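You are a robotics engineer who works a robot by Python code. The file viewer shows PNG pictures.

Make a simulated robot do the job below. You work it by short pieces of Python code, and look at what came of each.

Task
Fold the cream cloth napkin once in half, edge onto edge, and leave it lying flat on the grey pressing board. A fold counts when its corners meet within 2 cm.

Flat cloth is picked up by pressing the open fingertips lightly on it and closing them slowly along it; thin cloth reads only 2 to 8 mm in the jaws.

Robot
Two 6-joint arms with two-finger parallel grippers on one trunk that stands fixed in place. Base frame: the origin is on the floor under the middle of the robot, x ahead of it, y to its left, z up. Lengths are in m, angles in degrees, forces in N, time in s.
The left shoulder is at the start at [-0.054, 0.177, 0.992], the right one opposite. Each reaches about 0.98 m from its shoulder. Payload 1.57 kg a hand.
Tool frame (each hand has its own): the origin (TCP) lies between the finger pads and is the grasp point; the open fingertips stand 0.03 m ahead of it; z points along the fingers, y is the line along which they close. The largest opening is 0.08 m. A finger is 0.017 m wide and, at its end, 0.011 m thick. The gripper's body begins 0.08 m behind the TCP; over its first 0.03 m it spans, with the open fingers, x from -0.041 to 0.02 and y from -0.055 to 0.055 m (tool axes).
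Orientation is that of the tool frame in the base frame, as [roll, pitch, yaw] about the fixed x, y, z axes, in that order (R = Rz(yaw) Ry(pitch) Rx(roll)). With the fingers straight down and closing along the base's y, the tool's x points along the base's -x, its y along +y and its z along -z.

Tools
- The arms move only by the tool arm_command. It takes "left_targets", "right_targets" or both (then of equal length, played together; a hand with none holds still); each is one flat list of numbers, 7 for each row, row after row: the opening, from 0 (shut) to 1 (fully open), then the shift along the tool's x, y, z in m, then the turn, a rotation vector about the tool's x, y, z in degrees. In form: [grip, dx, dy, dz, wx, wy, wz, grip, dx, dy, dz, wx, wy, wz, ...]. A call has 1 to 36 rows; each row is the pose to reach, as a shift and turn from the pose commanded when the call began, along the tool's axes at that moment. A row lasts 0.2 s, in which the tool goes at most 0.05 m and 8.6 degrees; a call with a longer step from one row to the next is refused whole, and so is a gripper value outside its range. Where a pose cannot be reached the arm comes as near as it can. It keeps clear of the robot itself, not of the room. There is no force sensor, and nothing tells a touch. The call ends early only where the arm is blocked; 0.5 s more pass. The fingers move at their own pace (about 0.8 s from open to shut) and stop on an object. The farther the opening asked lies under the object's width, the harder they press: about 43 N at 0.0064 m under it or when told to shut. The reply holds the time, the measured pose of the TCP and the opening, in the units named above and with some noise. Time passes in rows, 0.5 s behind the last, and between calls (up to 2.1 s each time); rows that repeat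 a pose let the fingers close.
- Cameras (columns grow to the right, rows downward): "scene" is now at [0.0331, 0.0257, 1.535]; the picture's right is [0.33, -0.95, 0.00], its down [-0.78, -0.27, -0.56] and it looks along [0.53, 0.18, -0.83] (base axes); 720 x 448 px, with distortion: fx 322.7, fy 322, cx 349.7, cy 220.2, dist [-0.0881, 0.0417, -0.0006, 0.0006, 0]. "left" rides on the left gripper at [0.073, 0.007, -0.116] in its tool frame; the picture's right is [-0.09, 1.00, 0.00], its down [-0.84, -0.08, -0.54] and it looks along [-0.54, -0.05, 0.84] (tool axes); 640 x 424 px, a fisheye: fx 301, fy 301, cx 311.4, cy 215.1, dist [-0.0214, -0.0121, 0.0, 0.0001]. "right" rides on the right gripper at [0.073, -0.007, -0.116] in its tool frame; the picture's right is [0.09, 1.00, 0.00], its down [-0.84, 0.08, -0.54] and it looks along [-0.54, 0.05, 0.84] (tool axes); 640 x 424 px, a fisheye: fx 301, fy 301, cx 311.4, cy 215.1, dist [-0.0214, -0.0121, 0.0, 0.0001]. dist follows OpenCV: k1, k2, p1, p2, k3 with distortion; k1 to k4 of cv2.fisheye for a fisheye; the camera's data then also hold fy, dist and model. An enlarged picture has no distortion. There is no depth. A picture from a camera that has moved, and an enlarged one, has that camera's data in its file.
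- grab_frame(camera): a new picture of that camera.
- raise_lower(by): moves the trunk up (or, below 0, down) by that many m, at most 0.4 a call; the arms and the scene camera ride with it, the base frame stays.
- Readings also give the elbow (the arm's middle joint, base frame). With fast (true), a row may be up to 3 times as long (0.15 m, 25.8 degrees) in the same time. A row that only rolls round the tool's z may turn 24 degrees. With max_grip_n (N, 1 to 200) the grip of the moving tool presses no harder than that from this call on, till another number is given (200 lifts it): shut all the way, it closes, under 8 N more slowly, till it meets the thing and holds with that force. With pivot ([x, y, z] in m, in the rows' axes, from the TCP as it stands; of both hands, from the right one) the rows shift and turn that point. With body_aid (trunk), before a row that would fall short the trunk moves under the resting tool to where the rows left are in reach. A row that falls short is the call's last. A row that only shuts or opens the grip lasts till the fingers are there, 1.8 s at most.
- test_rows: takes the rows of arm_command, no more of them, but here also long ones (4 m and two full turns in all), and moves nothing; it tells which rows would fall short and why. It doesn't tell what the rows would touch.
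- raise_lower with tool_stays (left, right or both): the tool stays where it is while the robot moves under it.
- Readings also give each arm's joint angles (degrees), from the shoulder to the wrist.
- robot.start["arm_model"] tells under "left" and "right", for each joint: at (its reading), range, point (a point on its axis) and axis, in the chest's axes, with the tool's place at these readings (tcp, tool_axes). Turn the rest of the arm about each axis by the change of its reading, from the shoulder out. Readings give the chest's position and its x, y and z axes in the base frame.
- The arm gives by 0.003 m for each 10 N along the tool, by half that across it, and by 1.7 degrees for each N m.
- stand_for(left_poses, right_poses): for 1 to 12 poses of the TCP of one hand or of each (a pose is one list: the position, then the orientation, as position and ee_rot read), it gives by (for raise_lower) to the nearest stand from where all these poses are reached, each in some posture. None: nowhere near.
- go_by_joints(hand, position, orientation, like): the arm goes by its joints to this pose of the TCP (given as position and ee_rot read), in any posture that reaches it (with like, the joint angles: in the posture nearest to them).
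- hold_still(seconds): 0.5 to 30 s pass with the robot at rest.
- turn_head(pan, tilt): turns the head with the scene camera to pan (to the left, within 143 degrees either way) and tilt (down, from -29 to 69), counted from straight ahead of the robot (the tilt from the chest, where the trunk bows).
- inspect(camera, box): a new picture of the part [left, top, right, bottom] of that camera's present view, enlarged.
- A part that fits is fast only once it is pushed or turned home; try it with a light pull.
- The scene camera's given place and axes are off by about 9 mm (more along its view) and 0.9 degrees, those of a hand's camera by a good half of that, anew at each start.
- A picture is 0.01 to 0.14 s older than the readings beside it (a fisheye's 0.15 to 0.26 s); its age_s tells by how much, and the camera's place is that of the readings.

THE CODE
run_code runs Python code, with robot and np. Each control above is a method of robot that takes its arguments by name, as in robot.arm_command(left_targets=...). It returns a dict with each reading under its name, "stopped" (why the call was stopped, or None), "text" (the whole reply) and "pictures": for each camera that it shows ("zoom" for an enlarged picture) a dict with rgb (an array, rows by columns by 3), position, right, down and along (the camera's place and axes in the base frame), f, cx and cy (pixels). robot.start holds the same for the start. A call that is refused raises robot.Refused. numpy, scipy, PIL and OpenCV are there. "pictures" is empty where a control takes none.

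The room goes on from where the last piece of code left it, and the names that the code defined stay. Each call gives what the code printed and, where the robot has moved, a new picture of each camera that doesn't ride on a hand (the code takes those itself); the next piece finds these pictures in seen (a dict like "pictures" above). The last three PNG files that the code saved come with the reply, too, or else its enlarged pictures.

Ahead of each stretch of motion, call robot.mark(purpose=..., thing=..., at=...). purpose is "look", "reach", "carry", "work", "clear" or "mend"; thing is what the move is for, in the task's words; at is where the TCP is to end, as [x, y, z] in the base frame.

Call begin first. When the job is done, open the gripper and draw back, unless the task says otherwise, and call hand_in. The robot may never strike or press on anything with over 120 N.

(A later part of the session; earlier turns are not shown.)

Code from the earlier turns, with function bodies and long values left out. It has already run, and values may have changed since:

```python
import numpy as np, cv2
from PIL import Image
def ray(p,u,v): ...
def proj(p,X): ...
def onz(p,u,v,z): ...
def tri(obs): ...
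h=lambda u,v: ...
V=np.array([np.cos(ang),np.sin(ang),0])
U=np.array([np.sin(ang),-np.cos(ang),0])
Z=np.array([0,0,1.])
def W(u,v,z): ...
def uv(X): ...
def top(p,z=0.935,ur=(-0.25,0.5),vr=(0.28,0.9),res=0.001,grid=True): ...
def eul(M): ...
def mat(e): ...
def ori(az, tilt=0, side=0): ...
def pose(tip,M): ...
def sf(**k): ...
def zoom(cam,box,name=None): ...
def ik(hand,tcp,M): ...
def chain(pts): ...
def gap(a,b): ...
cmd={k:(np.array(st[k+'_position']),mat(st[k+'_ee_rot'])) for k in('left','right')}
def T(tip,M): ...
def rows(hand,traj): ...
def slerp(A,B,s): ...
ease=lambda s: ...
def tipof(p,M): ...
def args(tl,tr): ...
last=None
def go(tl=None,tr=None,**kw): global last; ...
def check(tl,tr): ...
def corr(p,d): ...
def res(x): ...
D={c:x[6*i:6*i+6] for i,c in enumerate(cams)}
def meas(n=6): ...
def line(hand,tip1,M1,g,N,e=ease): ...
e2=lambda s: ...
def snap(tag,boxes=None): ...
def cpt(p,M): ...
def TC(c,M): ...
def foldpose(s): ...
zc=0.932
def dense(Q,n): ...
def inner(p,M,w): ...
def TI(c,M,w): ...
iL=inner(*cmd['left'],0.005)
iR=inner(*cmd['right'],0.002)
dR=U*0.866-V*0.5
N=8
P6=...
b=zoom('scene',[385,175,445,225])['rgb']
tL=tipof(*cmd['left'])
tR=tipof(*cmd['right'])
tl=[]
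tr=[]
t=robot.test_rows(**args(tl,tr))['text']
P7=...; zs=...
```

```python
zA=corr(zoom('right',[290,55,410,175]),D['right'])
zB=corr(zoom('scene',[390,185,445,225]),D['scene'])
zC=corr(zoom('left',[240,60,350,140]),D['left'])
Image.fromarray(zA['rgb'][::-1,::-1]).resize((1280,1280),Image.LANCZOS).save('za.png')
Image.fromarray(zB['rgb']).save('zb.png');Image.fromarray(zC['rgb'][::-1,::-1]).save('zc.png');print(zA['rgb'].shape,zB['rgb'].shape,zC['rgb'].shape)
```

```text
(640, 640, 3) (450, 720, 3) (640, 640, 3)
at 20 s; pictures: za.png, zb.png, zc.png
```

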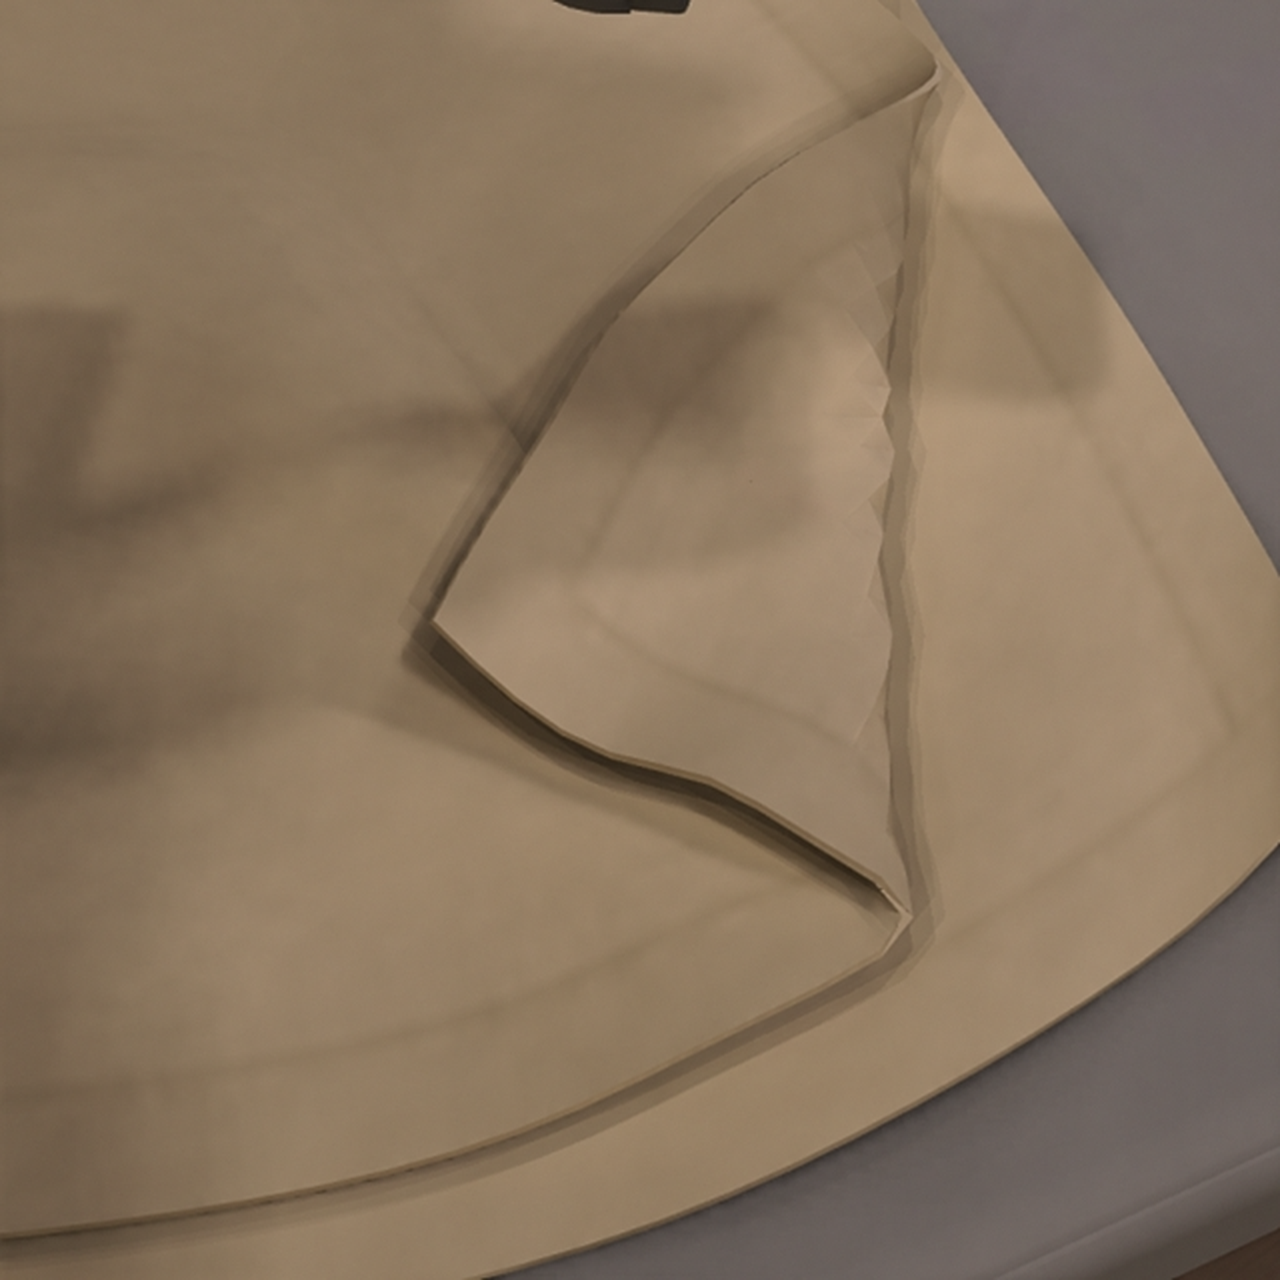

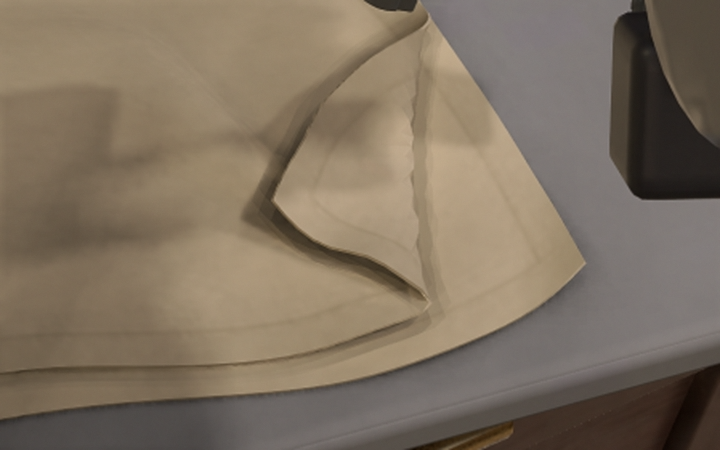

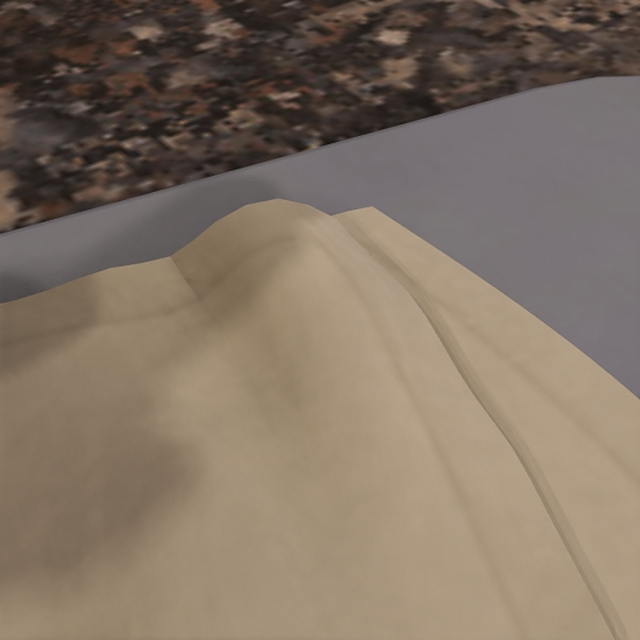

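```python
a_=lambda u,v:(639-(u-0.5)/2,639-(v-0.5)/2)
r6=lambda u,v:(639-(u-640),639-v)
z6=P6['zr']
pts={'tip':[(zA,*a_(433,621)),(zB,272,201)],'cn':[(zA,*a_(911,915)),(zB,429,303),(z6,*r6(932,419))],'cf':[(zA,*a_(939,72)),(zB,429,18),(z6,*r6(938,166))],
'stitch':[(zA,*a_(570,590)),(zB,313,197)],'lowstitch':[(zA,*a_(1235,735)),(zB,541,260)],'NR':[(zB,585,264),(z6,*r6(1095,368)),(P7['zr'],*r6(1050,509))],
'tip6':[(zA,*a_(433,621)),(z6,*r6(756,332))]}
for k,o in pts.items():
    X,e=tri(o);print(k,uv(X),e)
for z in (0.935,0.94,0.945,0.95):
    print(z,'stitch',uv(onz(zC,639-300,639-238,z)),'hump top',uv(onz(zC,639-275,639-198,z)),'kink',uv(onz(zC,639-172,639-257,z)),'edge',uv(onz(zC,639-335,639-215,z)))
print('FR',uv(onz(zC,639-373,639-207,0.931)),uv(zC['position']))
print(proj(P7['right'],W(0.33,0.78,0.94)),proj(P7['scene'],W(0.33,0.78,0.94)))
zE=corr(zoom('right',[350,270,440,310]),D['right']);Image.fromarray(zE['rgb'][::-1,::-1]).save('za.png')
zF=corr(zoom('scene',[355,92,415,130]),D['scene']);Image.fromarray(zF['rgb']).save('zb.png')
```

```text
tip [0.2745 0.4244 0.9372] [0.0012, 0.0012]
cn [0.3021 0.3991 0.9206] [0.001, 0.0005, 0.0013]
cf [0.3295 0.4594 0.9364] [0.0016, 0.0023, 0.0016]
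stitch [0.2847 0.4249 0.9337] [0.0013, 0.0013]
lowstitch [0.3309 0.4038 0.9165] [0.0003, 0.0003]
NR [0.3368 0.395  0.9246] [0.0017, 0.0023, 0.0009]
tip6 [0.2758 0.4365 0.9209] [0.0003, 0.0003]
0.935 stitch [0.3282 0.7866 0.935 ] hump top [0.3294 0.7971 0.935 ] kink [0.3114 0.791  0.935 ] edge [0.3348 0.7892 0.935 ]
0.94 stitch [0.325  0.7794 0.94  ] hump top [0.3262 0.7895 0.94  ] kink [0.309  0.7836 0.94  ] edge [0.3313 0.7819 0.94  ]
0.945 stitch [0.3218 0.7722 0.945 ] hump top [0.3229 0.7819 0.945 ] kink [0.3065 0.7762 0.945 ] edge [0.3278 0.7746 0.945 ]
0.95 stitch [0.3186 0.765  0.95  ] hump top [0.3197 0.7742 0.95  ] kink [0.304  0.7688 0.95  ] edge [0.3244 0.7673 0.95  ]
FR [0.3432 0.7941 0.931 ] [0.2522 0.6156 1.0538]
[[399.13228789 303.06310483]] [[376.02260048 106.25625034]]
at 20 s; pictures: za.png, zb.png
```

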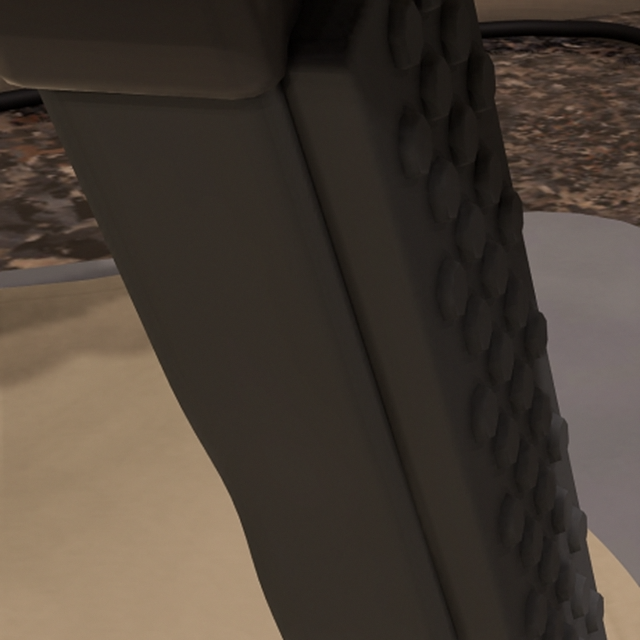

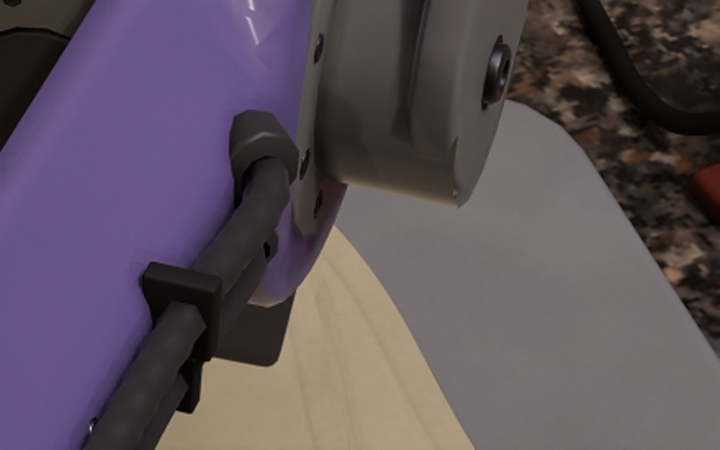

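```python
Xs=onz(zA,*a_(1235,735),0.9315);Xn=onz(P7['zr'],*r6(1050,509),0.9315)
d1=np.array([541,260])-proj(zB,Xs)[0];d2=np.array([585,264])-proj(zB,Xn)[0];print(uv(Xs),uv(Xn),d1,d2,uv(zA['position']))
zB2=dict(zB);zB2['cx']=zB['cx']+(d1[0]+d2[0])/2;zB2['cy']=zB['cy']+(d1[1]+d2[1])/2
for k,(pa,pb) in {'tip':((433,621),(272,201)),'cn':((911,915),(429,303)),'cf':((939,72),(429,18)),'stitch':((570,590),(313,197)),'mid':((710,779),(365,256))}.items():
    X,e=tri([(zA,*a_(*pa)),(zB2,*pb)]);print(k,uv(X),e)
print('NR two right views',uv(tri([(z6,*r6(1095,368)),(P7['zr'],*r6(1050,509))])[0]))
print('cn two right views',uv(tri([(z6,*r6(932,419)),(zA,*a_(911,915))])[0]))
for z in(0.936,0.939,0.942,0.945): print(z,uv(onz(zA,*a_(433,621),z)))
print('inner finger now',uv(inner(np.array(last['right_position']),mat(last['right_ee_rot']),0.04)))
p=np.array(last['right_position']);M=mat(last['right_ee_rot'])
q=proj(P7['zr'],[p+M@np.array([x,0.02,0.03]) for x in (0.0075,0,-0.0075)]);print(np.c_[639-q[:,0]+640,639-q[:,1]])
```

```text
[0.3257 0.3969 0.9315] [0.3337 0.3926 0.9315] [-6.82595499 11.27276885] [-6.96594294  9.86220044] [0.2647 0.3113 1.1104]
tip [0.2743 0.4219 0.9426] [0.0003, 0.0003]
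cn [0.2992 0.3947 0.9307] [0.0, 0.0]
cf [0.3281 0.4574 0.9404] [0.0005, 0.0005]
stitch [0.2841 0.422  0.9398] [0.0004, 0.0004]
mid [0.289  0.4062 0.9368] [0.0001, 0.0001]
NR two right views [0.3355 0.3925 0.9293]
cn two right views [0.301  0.3966 0.9255]
0.936 [0.2747 0.4266 0.936 ]
0.939 [0.2745 0.4246 0.939 ]
0.942 [0.2743 0.4226 0.942 ]
0.945 [0.2741 0.4206 0.945 ]
inner finger now [0.2944 0.4197 0.9976]
[[846.35871085 291.70695713]
 [852.35913197 258.61084333]
 [858.06392811 227.14528812]]
at 20 s; pictures: none, as the robot has not moved
```

```python
nn=U*np.cos(np.radians(25))-V*np.sin(np.radians(25));tt=U*np.sin(np.radians(25))+V*np.cos(np.radians(25))
tipE=W(0.2743,0.4225,0.0)
M2=ori(-25,13)
i0=inner(*cmd['right'],0.04);i1=tipE-nn*0.007-tt*0.006+Z*0.9362
tr=[];N=8
for i in range(1,N+1):
    s=i/N;c=i0+(i1-i0)*ease(s/0.7);c[2]=i0[2]+(i1[2]-i0[2])*ease(s)
    tr.append(TI(c,slerp(cmd['right'][1],M2,ease(s/0.8)),0.04+0.04*min(1,s*2)))
check([(0,*cmd['left'])]*N,tr)
t=robot.test_rows(**args(None,tr))['text'];print(t)
if t.startswith('every row'):
    robot.mark(purpose='mend',thing='cream cloth napkin, turned-back near corner',at=[float(x) for x in tr[-1][1]])
    go(None,tr)
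    print('inner',uv(inner(np.array(last['right_position']),mat(last['right_ee_rot']),0.08)),uv(i1))
    pr=corr(robot.grab_frame(camera='right')['pictures']['right'],D['right'])
    zA=corr(zoom('right',[320,120,440,240]),D['right'])
    q=proj(pr,W(0.33,0.78,0.94))[0];print(q)
    zE=corr(zoom('right',[int(q[0]-40),int(q[1]-40),int(q[0]+40),int(q[1]+40)]),D['right'])
    Image.fromarray(np.hstack([zA['rgb'][::-1,::-1],zE['rgb'][::-1,::-1]])).save('za.png')
    zB=corr(zoom('scene',[390,180,445,225],'zb.png'),D['scene'])
    Image.fromarray(pr['rgb'][::-1,::-1]).save('zc.png')
```

```text
[(0.174, 43, 84), (0.175, 43, 84), (0.174, 43, 84), (0.173, 43, 85), (0.17, 43, 85), (0.17, 43, 85), (0.17, 43, 86), (0.17, 43, 86)]
every row is in reach
left tip [0.313  0.7598 1.0021] err(mm) [-0.1  0.5  0.8] rot err [-0.14 -0.1  -0.14] w 0.0403
right tip [0.3042 0.4092 0.9392] err(mm) [-0.7 -0.5  1.3] rot err [ 0.17 -0.1   0.29] w 0.0799
stopped None t 21.9 chest [-0.0838, 0.0007, 0.9961]
inner [0.2649 0.4197 0.9374] [0.2654 0.42   0.9362]
[377.35202507 367.09601702]
at 22 s; pictures: scene, za.png, zb.png, zc.png
```

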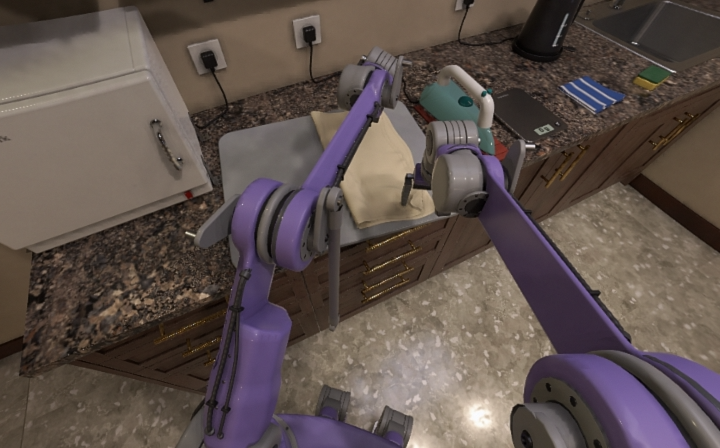

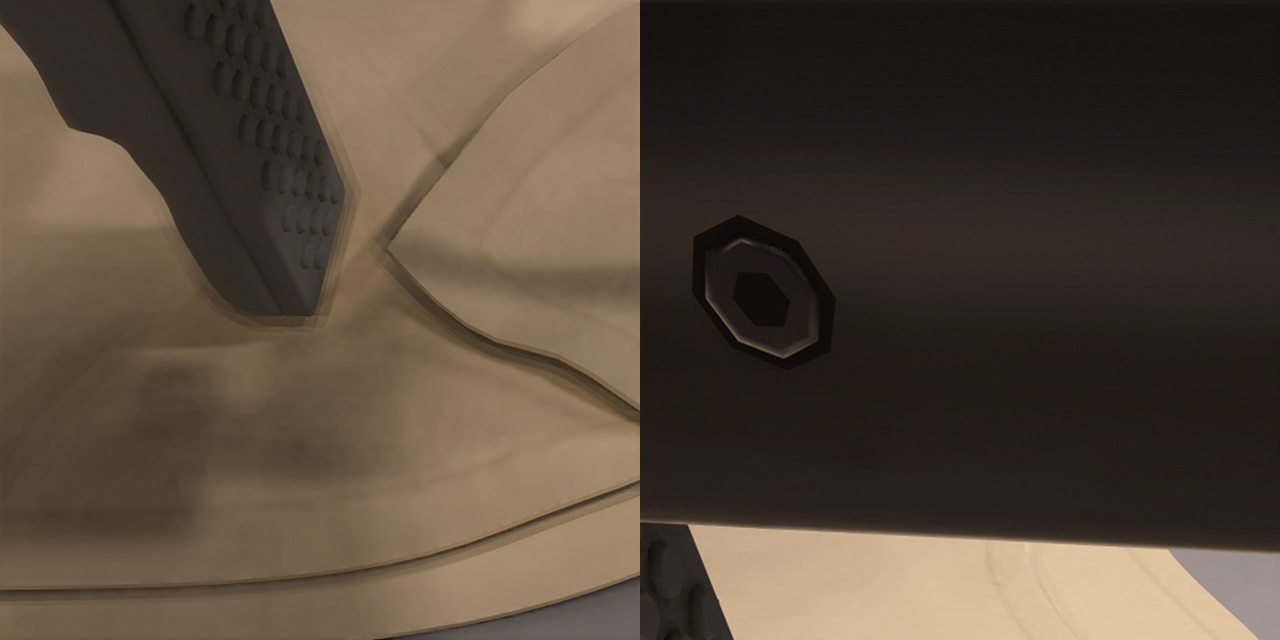

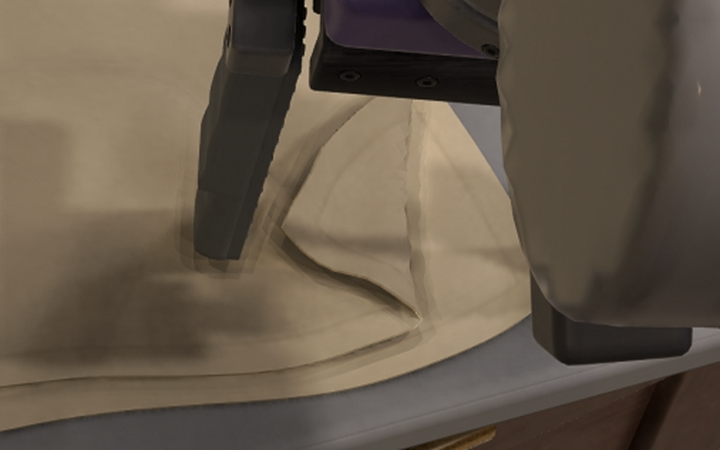

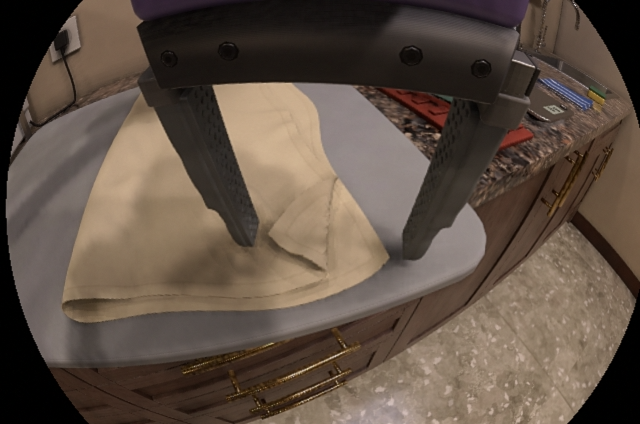

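```python
f_=lambda u,v:(639-u,639-v)
p=np.array(last['right_position']);M=mat(last['right_ee_rot'])
Xi=inner(p,M,0.0799);o,d=ray(zA,*f_(313,315));Xf=o+d*((Xi-o)@d);print('finger corner',uv(Xi),uv(Xf))
zB2=dict(zB);dd=np.array([239,258])-proj(zB,Xf)[0];print(dd);zB2['cx']+=dd[0];zB2['cy']+=dd[1]
for k,(pa,pb) in {'tip':((388,248),(281,229)),'mid':((553,355),(365,283)),'stitch':((490,238),(320,228))}.items():
    X,e=tri([(zA,*f_(*pa)),(zB2,*pb)]);print(k,uv(X),e)
for z in(0.933,0.936,0.939,0.942,0.945): print(z,uv(onz(zA,*f_(388,248),z)),uv(onz(zB2,281,229,z)))
```

```text
finger corner [0.265  0.4197 0.9374] [0.2629 0.4185 0.9364]
[-5.46683616  0.33739798]
tip [0.2722 0.4183 0.9442] [0.0002, 0.0002]
mid [0.2854 0.4002 0.9413] [0.0006, 0.0006]
stitch [0.2833 0.4189 0.9401] [0.0008, 0.0008]
0.933 [0.273  0.4286 0.933 ] [0.2772 0.4253 0.933 ]
0.936 [0.2728 0.4259 0.936 ] [0.2759 0.4234 0.936 ]
0.939 [0.2726 0.4232 0.939 ] [0.2745 0.4214 0.939 ]
0.942 [0.2724 0.4205 0.942 ] [0.2731 0.4195 0.942 ]
0.945 [0.2723 0.4178 0.945 ] [0.2717 0.4176 0.945 ]
at 22 s; pictures: none, as the robot has not moved
```

```python
i1=inner(*cmd['right'],0.08)
path=[(-0.003,0),(0.002,0),(0.005,0.004),(0.009,0.010),(0.016,0.016),(0.026,0.021),(0.038,0.023),(0.049,0.028),(0.055,0.044),(0.056,0.062)]
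tr=[TI(i1+nn*(0.008+x)+Z*dz,slerp(M2,ori(-22,24),ease((k-5)/4)),0.08) for k,(x,dz) in enumerate(path)]
check([(0,*cmd['left'])]*len(tr),tr)
t=robot.test_rows(**args(None,tr))['text'];print(t)
if t.startswith('every row'):
    robot.mark(purpose='mend',thing='cream cloth napkin, turned-back near corner',at=[float(x) for x in tr[-1][1]])
    go(None,tr)
    P8=snap('8')
    zs=zoom('scene',[290,70,470,250],'zs.png')
```

```text
[(0.175, 43, 86), (0.18, 43, 86), (0.182, 43, 86), (0.186, 43, 85), (0.192, 43, 85), (0.202, 43, 84), (0.215, 43, 86), (0.231, 43, 89), (0.24, 43, 91), (0.241, 43, 90)]
every row is in reach
left tip [0.3128 0.7598 1.002 ] err(mm) [-0.2  0.4  0.7] rot err [-0.14 -0.1  -0.14] w 0.0403
right tip [0.3638 0.3853 1.0025] err(mm) [0.7 1.  1.2] rot err [ 0.02 -0.    0.27] w 0.0799
stopped None t 24.4 chest [-0.0839, 0.0008, 0.9961]
at 24 s; pictures: scene, h8.png, z8.png, zs.png
```

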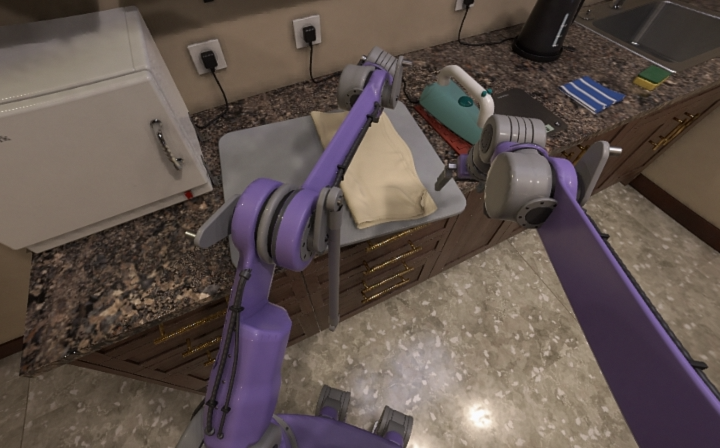

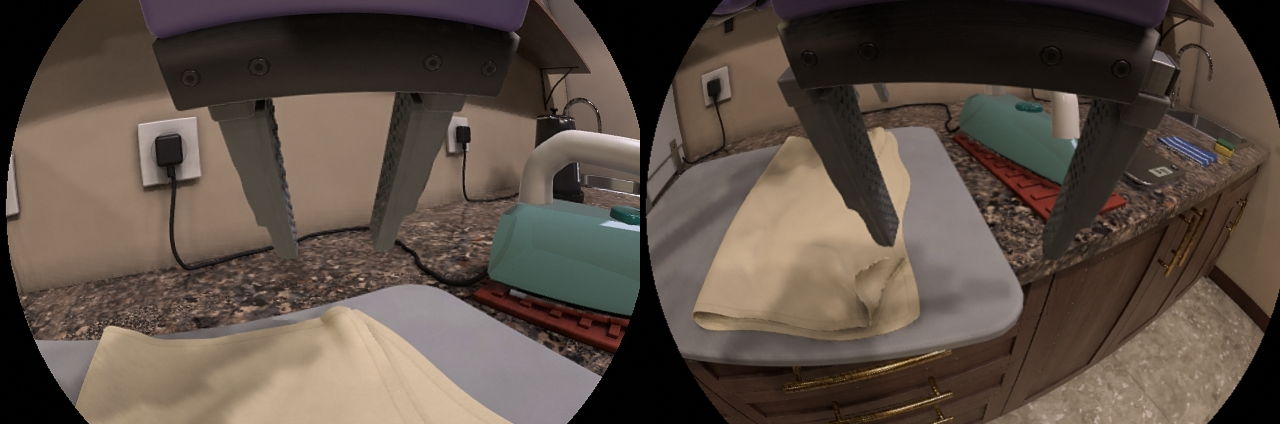

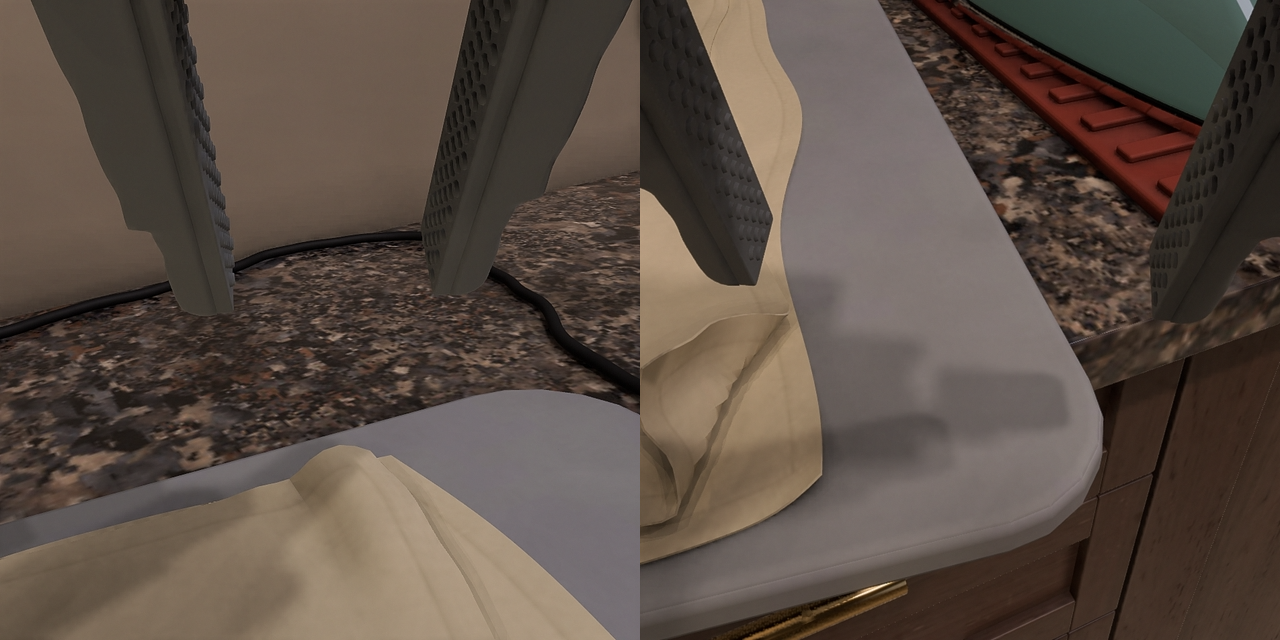

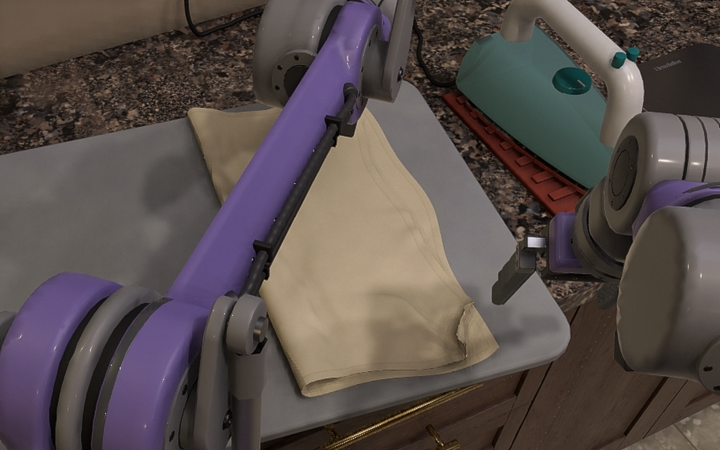

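```python
zA=corr(zoom('right',[345,80,445,180]),D['right'])
zB=corr(zoom('scene',[395,185,449,223]),D['scene'])
q=proj(P8['right'],W(0.33,0.78,0.94))[0];print(q)
zE=corr(zoom('right',[int(q[0]-35),int(q[1]-35),int(q[0]+35),int(q[1]+35)]),D['right'])
zC=corr(zoom('left',[250,70,340,140]),D['left'])
Image.fromarray(zA['rgb'][::-1,::-1]).resize((1280,1280),Image.LANCZOS).save('za.png')
Image.fromarray(zB['rgb']).save('zb.png');Image.fromarray(np.hstack([zE['rgb'][::-1,::-1],zC['rgb'][::-1,::-1]])).save('zc.png')
```

```text
[397.51817599 293.66139877]
at 24 s; pictures: za.png, zb.png, zc.png
```

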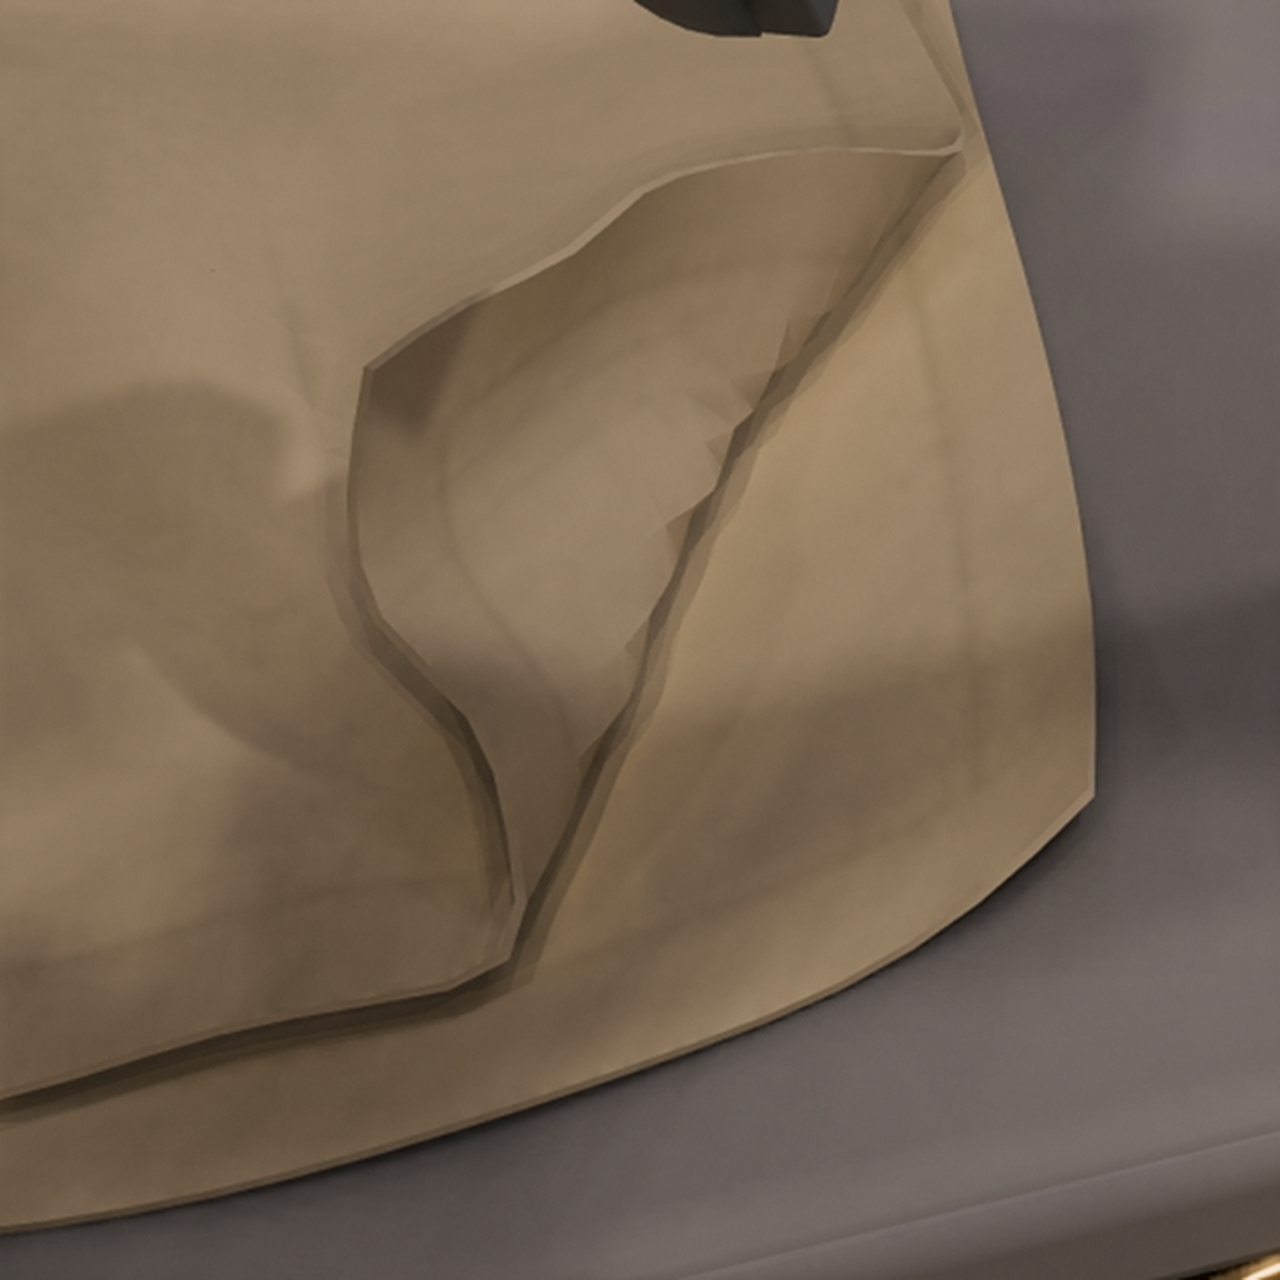

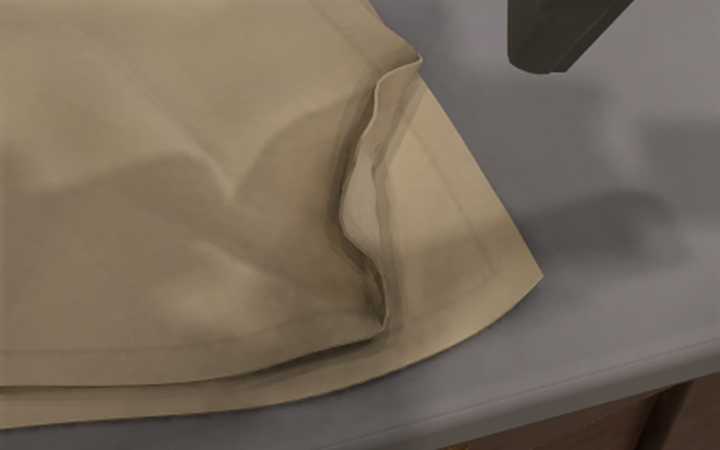

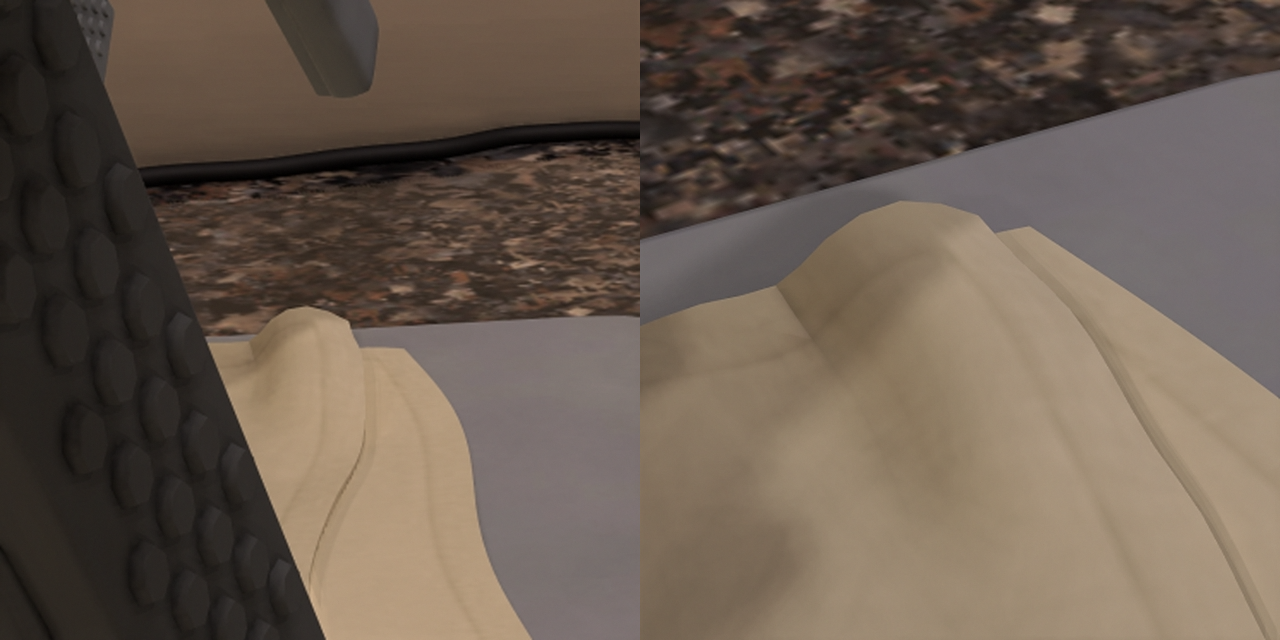

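```python
XF=onz(zC,*f_(390,227),0.931);dd=np.array(f_(405,349))-proj(zE,XF)[0];print('FR',uv(XF),dd)
zE2=dict(zE);zE2['cx']+=dd[0];zE2['cy']+=dd[1]
for k,(pa,pb) in {'corner':((339,216),(349,321)),'kink':((137,287),(253,343)),'top':((265,202),(303,307)),'stitchc':((310,250),(322,335))}.items():
    X,e=tri([(zC,*f_(*pa)),(zE2,*f_(*pb))]);print(k,uv(X),e)
Xn=onz(zA,*a_(1094,797),0.9315);dd=np.array([543,276])-proj(zB,Xn)[0];print('NR',uv(Xn),dd)
zB2=dict(zB);zB2['cx']+=dd[0];zB2['cy']+=dd[1]
for k,(pa,pb) in {'cf':((960,150),(421,60)),'cn':((510,958),(381,333)),'tip':((367,370),(366,131)),'tipb':((367,370),(356,155)),'e1':((640,193),(381,75)),'e2':((382,617),(345,232)),'e3':((468,718),(374,263))}.items():
    X,e=tri([(zA,*a_(*pa)),(zB2,*pb)]);print(k,uv(X),e)
ep=[proj(zB2,onz(zA,*a_(367,370),z))[0] for z in np.arange(0.94,0.98,0.005)];print(np.round(ep))
print([uv(onz(zA,*a_(367,370),z)) for z in np.arange(0.94,0.98,0.005)])
```

```text
FR [0.3429 0.7937 0.931 ] [-5.03899195  3.98747174]
corner [0.3314 0.7828 0.9416] [0.0, 0.0]
kink [0.3107 0.7896 0.936 ] [0.0, 0.0]
top [0.3225 0.782  0.9459] [0.0004, 0.0004]
stitchc [0.3258 0.779  0.9407] [0.0007, 0.0007]
NR [0.3327 0.3952 0.9315] [ 3.32853671 17.80449809]
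cf [0.3314 0.4487 0.9386] [0.0007, 0.0007]
cn [0.297  0.3939 0.9306] [0.0003, 0.0003]
tip [0.2957 0.4133 0.9663] [0.0028, 0.0028]
tipb [0.2945 0.4133 0.9632] [0.0005, 0.0005]
e1 [0.3105 0.4331 0.9567] [0.0015, 0.0015]
e2 [0.2926 0.4076 0.9477] [0.0, 0.0]
e3 [0.2968 0.4018 0.9436] [0.0002, 0.0002]
[[261. 148.]
 [281. 151.]
 [301. 153.]
 [322. 156.]
 [343. 158.]
 [364. 161.]
 [386. 163.]
 [408. 166.]
 [431. 169.]]
[array([0.2897, 0.4368, 0.94  ]), array([0.2907, 0.4316, 0.945 ]), array([0.2917, 0.4264, 0.95  ]), array([0.2927, 0.4212, 0.955 ]), array([0.2938, 0.4161, 0.96  ]), array([0.2948, 0.4109, 0.965 ]), array([0.2958, 0.4057, 0.97  ]), array([0.2968, 0.4005, 0.975 ]), array([0.2978, 0.3954, 0.98  ])]
at 24 s; pictures: none, as the robot has not moved
```

```python
nn=U*0.862-V*0.506;tt=U*0.506+V*0.862
base=W(0.297,0.392,0)+tt*0.012
M3=ori(-30,12)
pr_=[(0.014,0.995),(-0.004,0.988),(-0.020,0.977),(-0.028,0.962),(-0.027,0.950),(-0.020,0.944),(-0.011,0.941),(-0.002,0.939),(0.007,0.9375),(0.015,0.936),(0.021,0.935),(0.023,0.9328),(0.023,0.942),(0.024,0.965),(0.030,0.985),(0.034,0.995)]
M0=cmd['right'][1];i0=inner(*cmd['right'],0.08);print(uv(i0),(i0-base)@nn,(i0-base)@tt)
tr=[]
for k,(x,z) in enumerate(pr_):
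    M=slerp(M0,M3,ease((k+1)/5))
    if k>=13: M=slerp(M3,ori(-22,24),(k-12)/3)
    tr.append(TI(base+nn*x+Z*z+tt*((i0-base)@tt)*(1-ease((k+1)/4)),M,0.08))
M0=cmd['left'][1];M4=ori(-32,49);c0=uv(cpt(*cmd['left']))
cA=np.array([0.3165,0.779,0.953])
tl=[]
for k in range(7):
    s=ease((k+1)/7);tl.append((0.5*max(0,1-(k+1)/5),*TC(W(*(c0+(cA-c0)*s)),slerp(M0,M4,s))))
for c in [(0.3195,0.781,0.947),(0.3235,0.783,0.942),(0.3275,0.785,0.9375),(0.3305,0.7865,0.934),(0.332,0.787,0.9315),(0.332,0.787,0.942),(0.328,0.781,0.965),(0.320,0.768,0.985),(0.315,0.760,0.995)]:
    tl.append((0.0,*TC(W(*c),M4)))
check(tl,tr)
t=robot.test_rows(**args(tl,tr))['text'];print(t)
```

```text
[0.3234 0.393  0.9982] 0.022285051505104413 0.002220150604145169
[(0.233, 44, 90), (0.216, 45, 87), (0.202, 46, 85), (0.198, 48, 83), (0.205, 48, 84), (0.217, 49, 85), (0.228, 49, 85), (0.235, 48, 86), (0.243, 47, 86), (0.249, 46, 87), (0.254, 45, 87), (0.255, 44, 87), (0.255, 43, 86), (0.26, 44, 87), (0.269, 48, 89), (0.277, 51, 91)]
every row is in reach
at 24 s; pictures: scene
```

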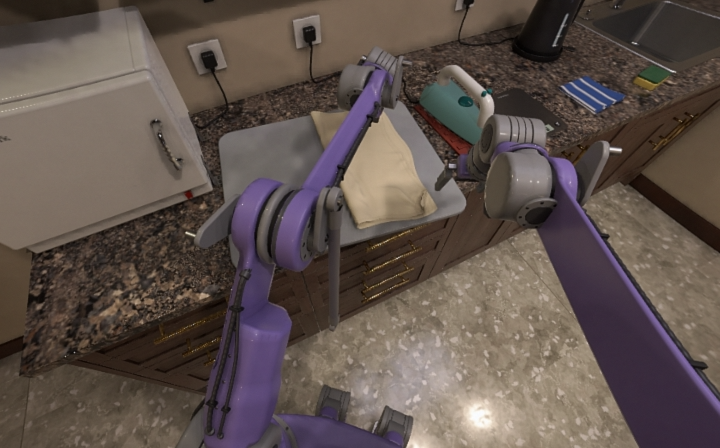

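```python
tl_all,tr_all=tl,tr
robot.mark(purpose='mend',thing='cream cloth napkin, smooth both top corners flat',at=[float(x) for x in tr_all[11][1]])
go(tl_all[:12],tr_all[:12])
print(uv(cpt(np.array(last['left_position']),mat(last['left_ee_rot']))),uv(inner(np.array(last['right_position']),mat(last['right_ee_rot']),0.08)))
P9=snap('9')
zs=zoom('scene',[290,70,470,250],'zs.png')
```

```text
left tip [0.3318 0.7908 0.9392] err(mm) [-2.6 -0.3  2.2] rot err [-0.22  0.3   0.07] w 0.0
right tip [0.3601 0.3767 0.9372] err(mm) [-1.  -0.4  2.8] rot err [-0.24 -0.1  -0.2 ] w 0.0799
stopped None t 27.1 chest [-0.0838, 0.0008, 0.9961]
[0.3292 0.7867 0.9336] [0.3217 0.3902 0.9357]
at 27 s; pictures: scene, h9.png, z9.png, zs.png
```

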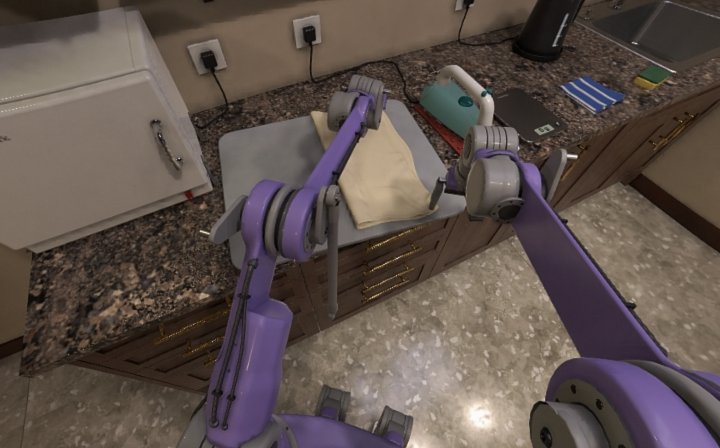

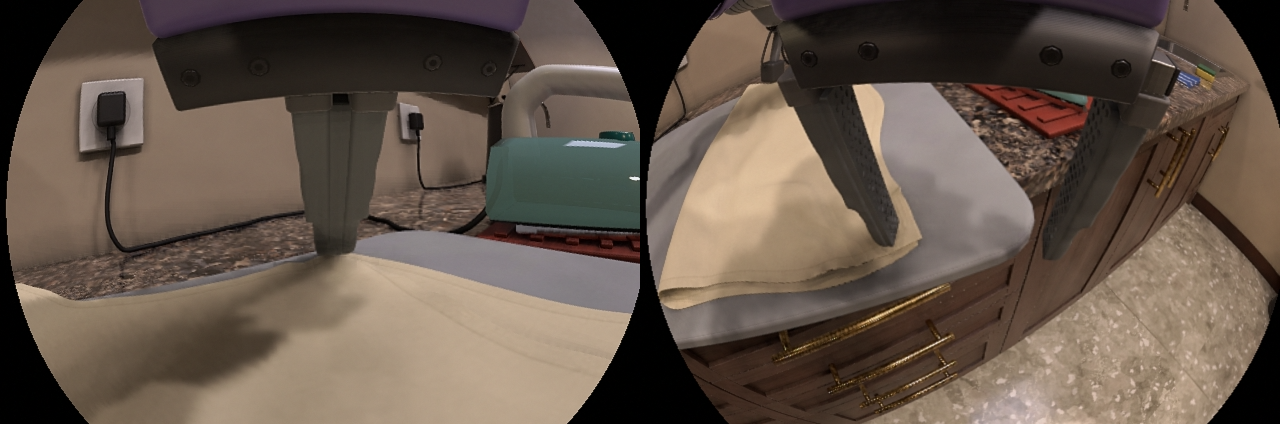

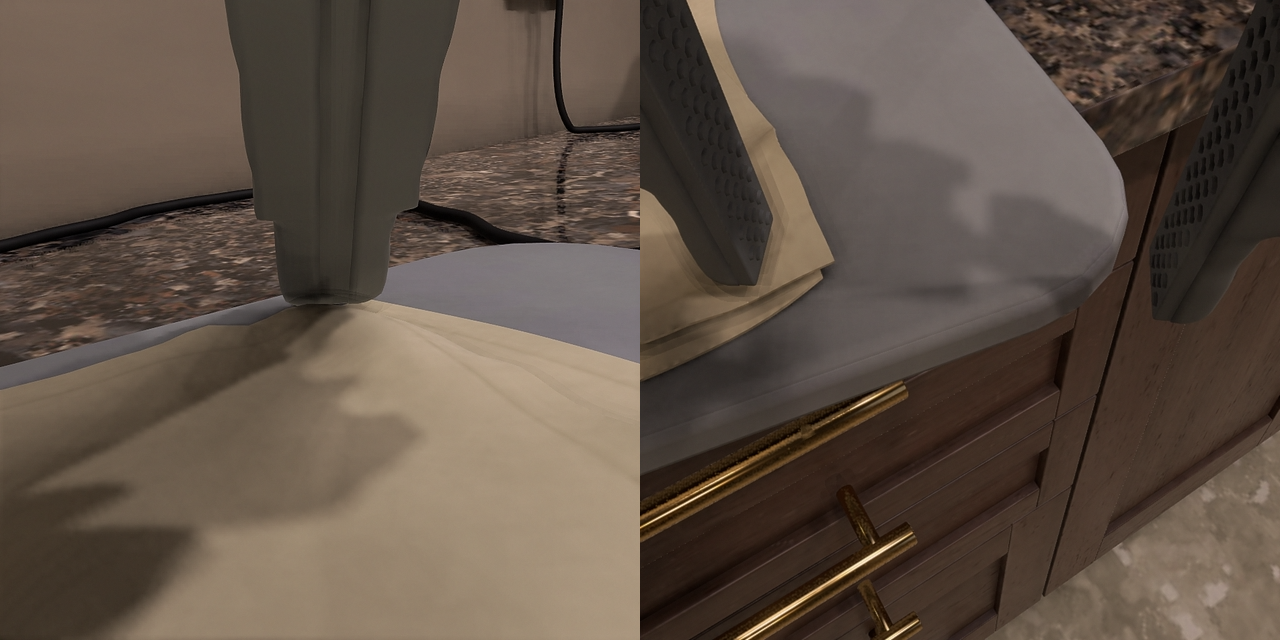

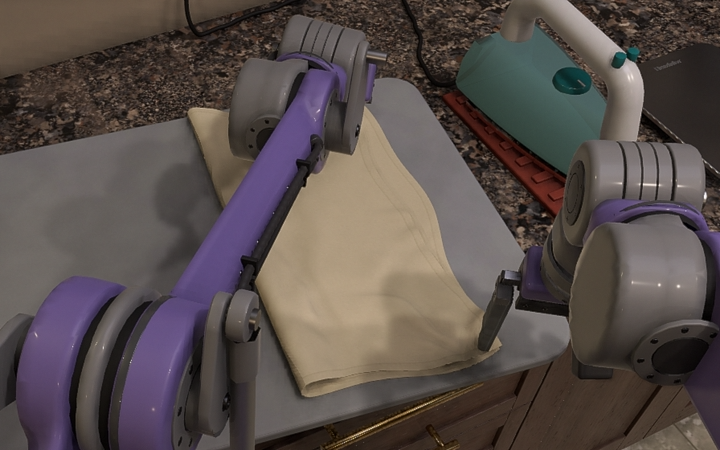

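```python
tl=[(g,p,M) for (g,p,M) in tl_all[12:]];tr=tr_all[12:]
tl=[(gg,p,M) for gg,(g,p,M) in zip((0,0,0.3,0.6),tl)]
robot.mark(purpose='clear',thing='cream cloth napkin',at=[float(x) for x in tl[-1][1]])
go(tl,tr)
P10=snap('10')
zs=zoom('scene',[290,70,470,250],'zs.png')
```

```text
left tip [0.3143 0.7638 1.0025] err(mm) [-3.3 -0.5  1.8] rot err [-0.05 -0.1   0.13] w 0.0483
right tip [0.3716 0.3752 1.0001] err(mm) [-0.4 -1.2  2. ] rot err [0.14 0.1  0.09] w 0.0799
stopped None t 28.4 chest [-0.0838, 0.0009, 0.9961]
at 28 s; pictures: scene, h10.png, z10.png, zs.png
```

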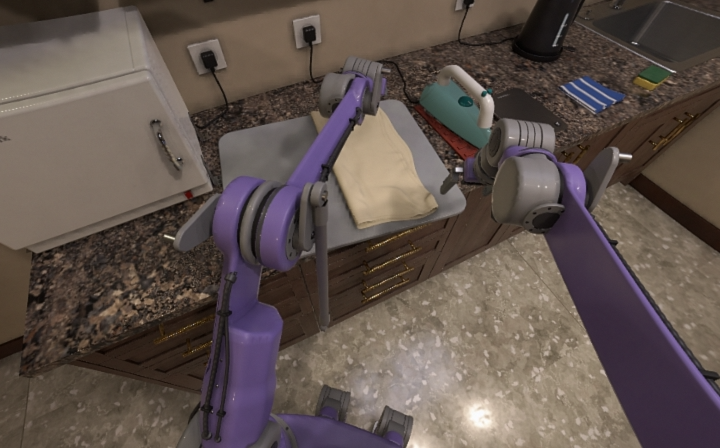

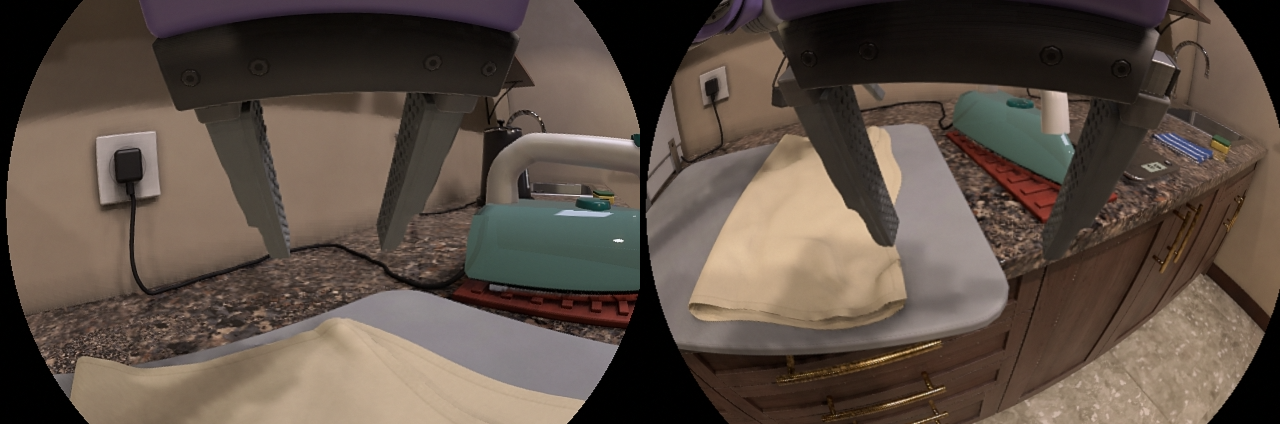

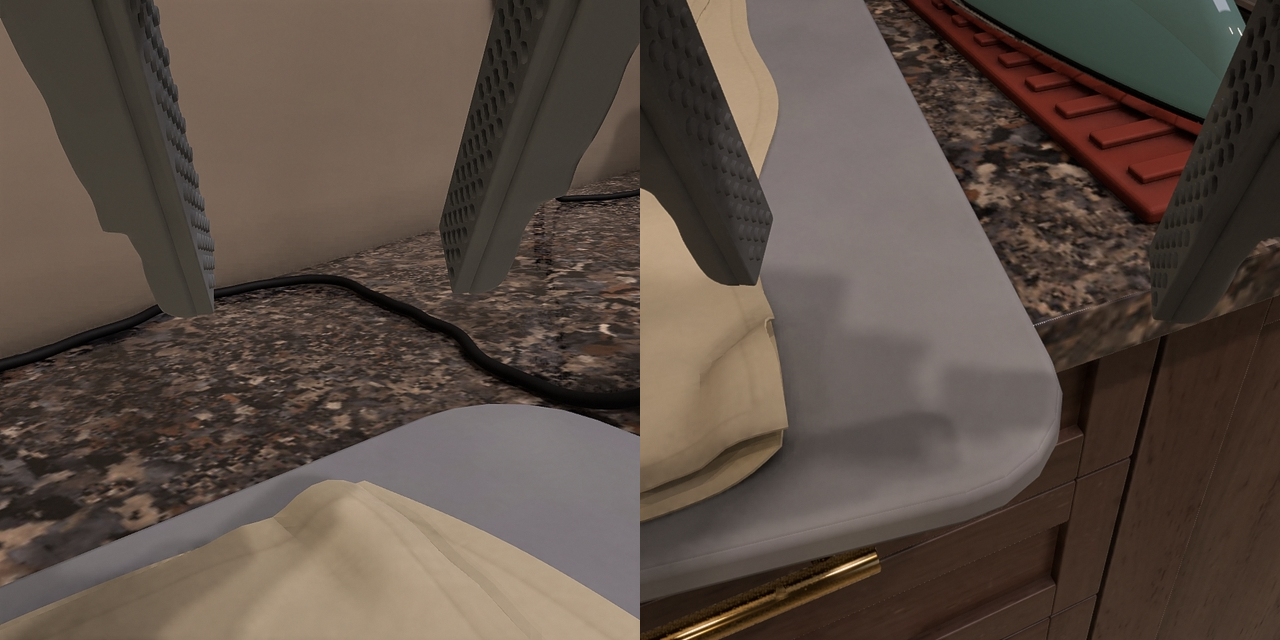

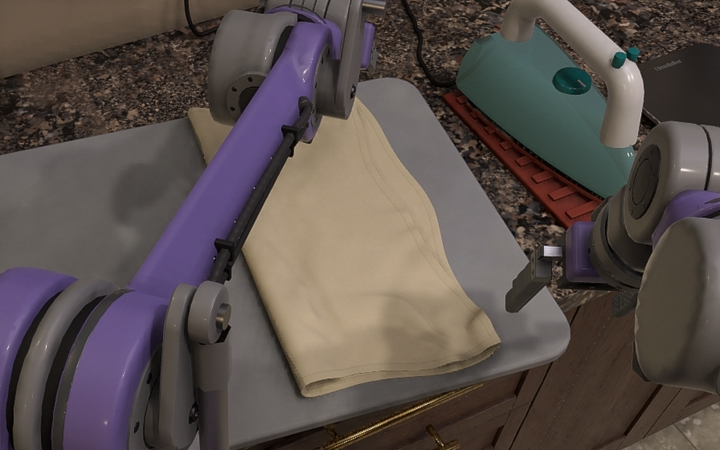

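```python
zA=corr(zoom('right',[355,80,445,170]),D['right'])
zB=corr(zoom('scene',[400,188,454,226]),D['scene'])
q=proj(P10['right'],W(0.33,0.78,0.94))[0]
zE=corr(zoom('right',[int(q[0]-35),int(q[1]-35),int(q[0]+35),int(q[1]+35)]),D['right'])
zC=corr(zoom('left',[265,62,335,132]),D['left'])
Image.fromarray(zA['rgb'][::-1,::-1]).save('za.png')
Image.fromarray(zB['rgb']).save('zb.png');Image.fromarray(np.hstack([zE['rgb'][::-1,::-1],zC['rgb'][::-1,::-1]])).save('zc.png')
```

```text
at 28 s; pictures: za.png, zb.png, zc.png
```

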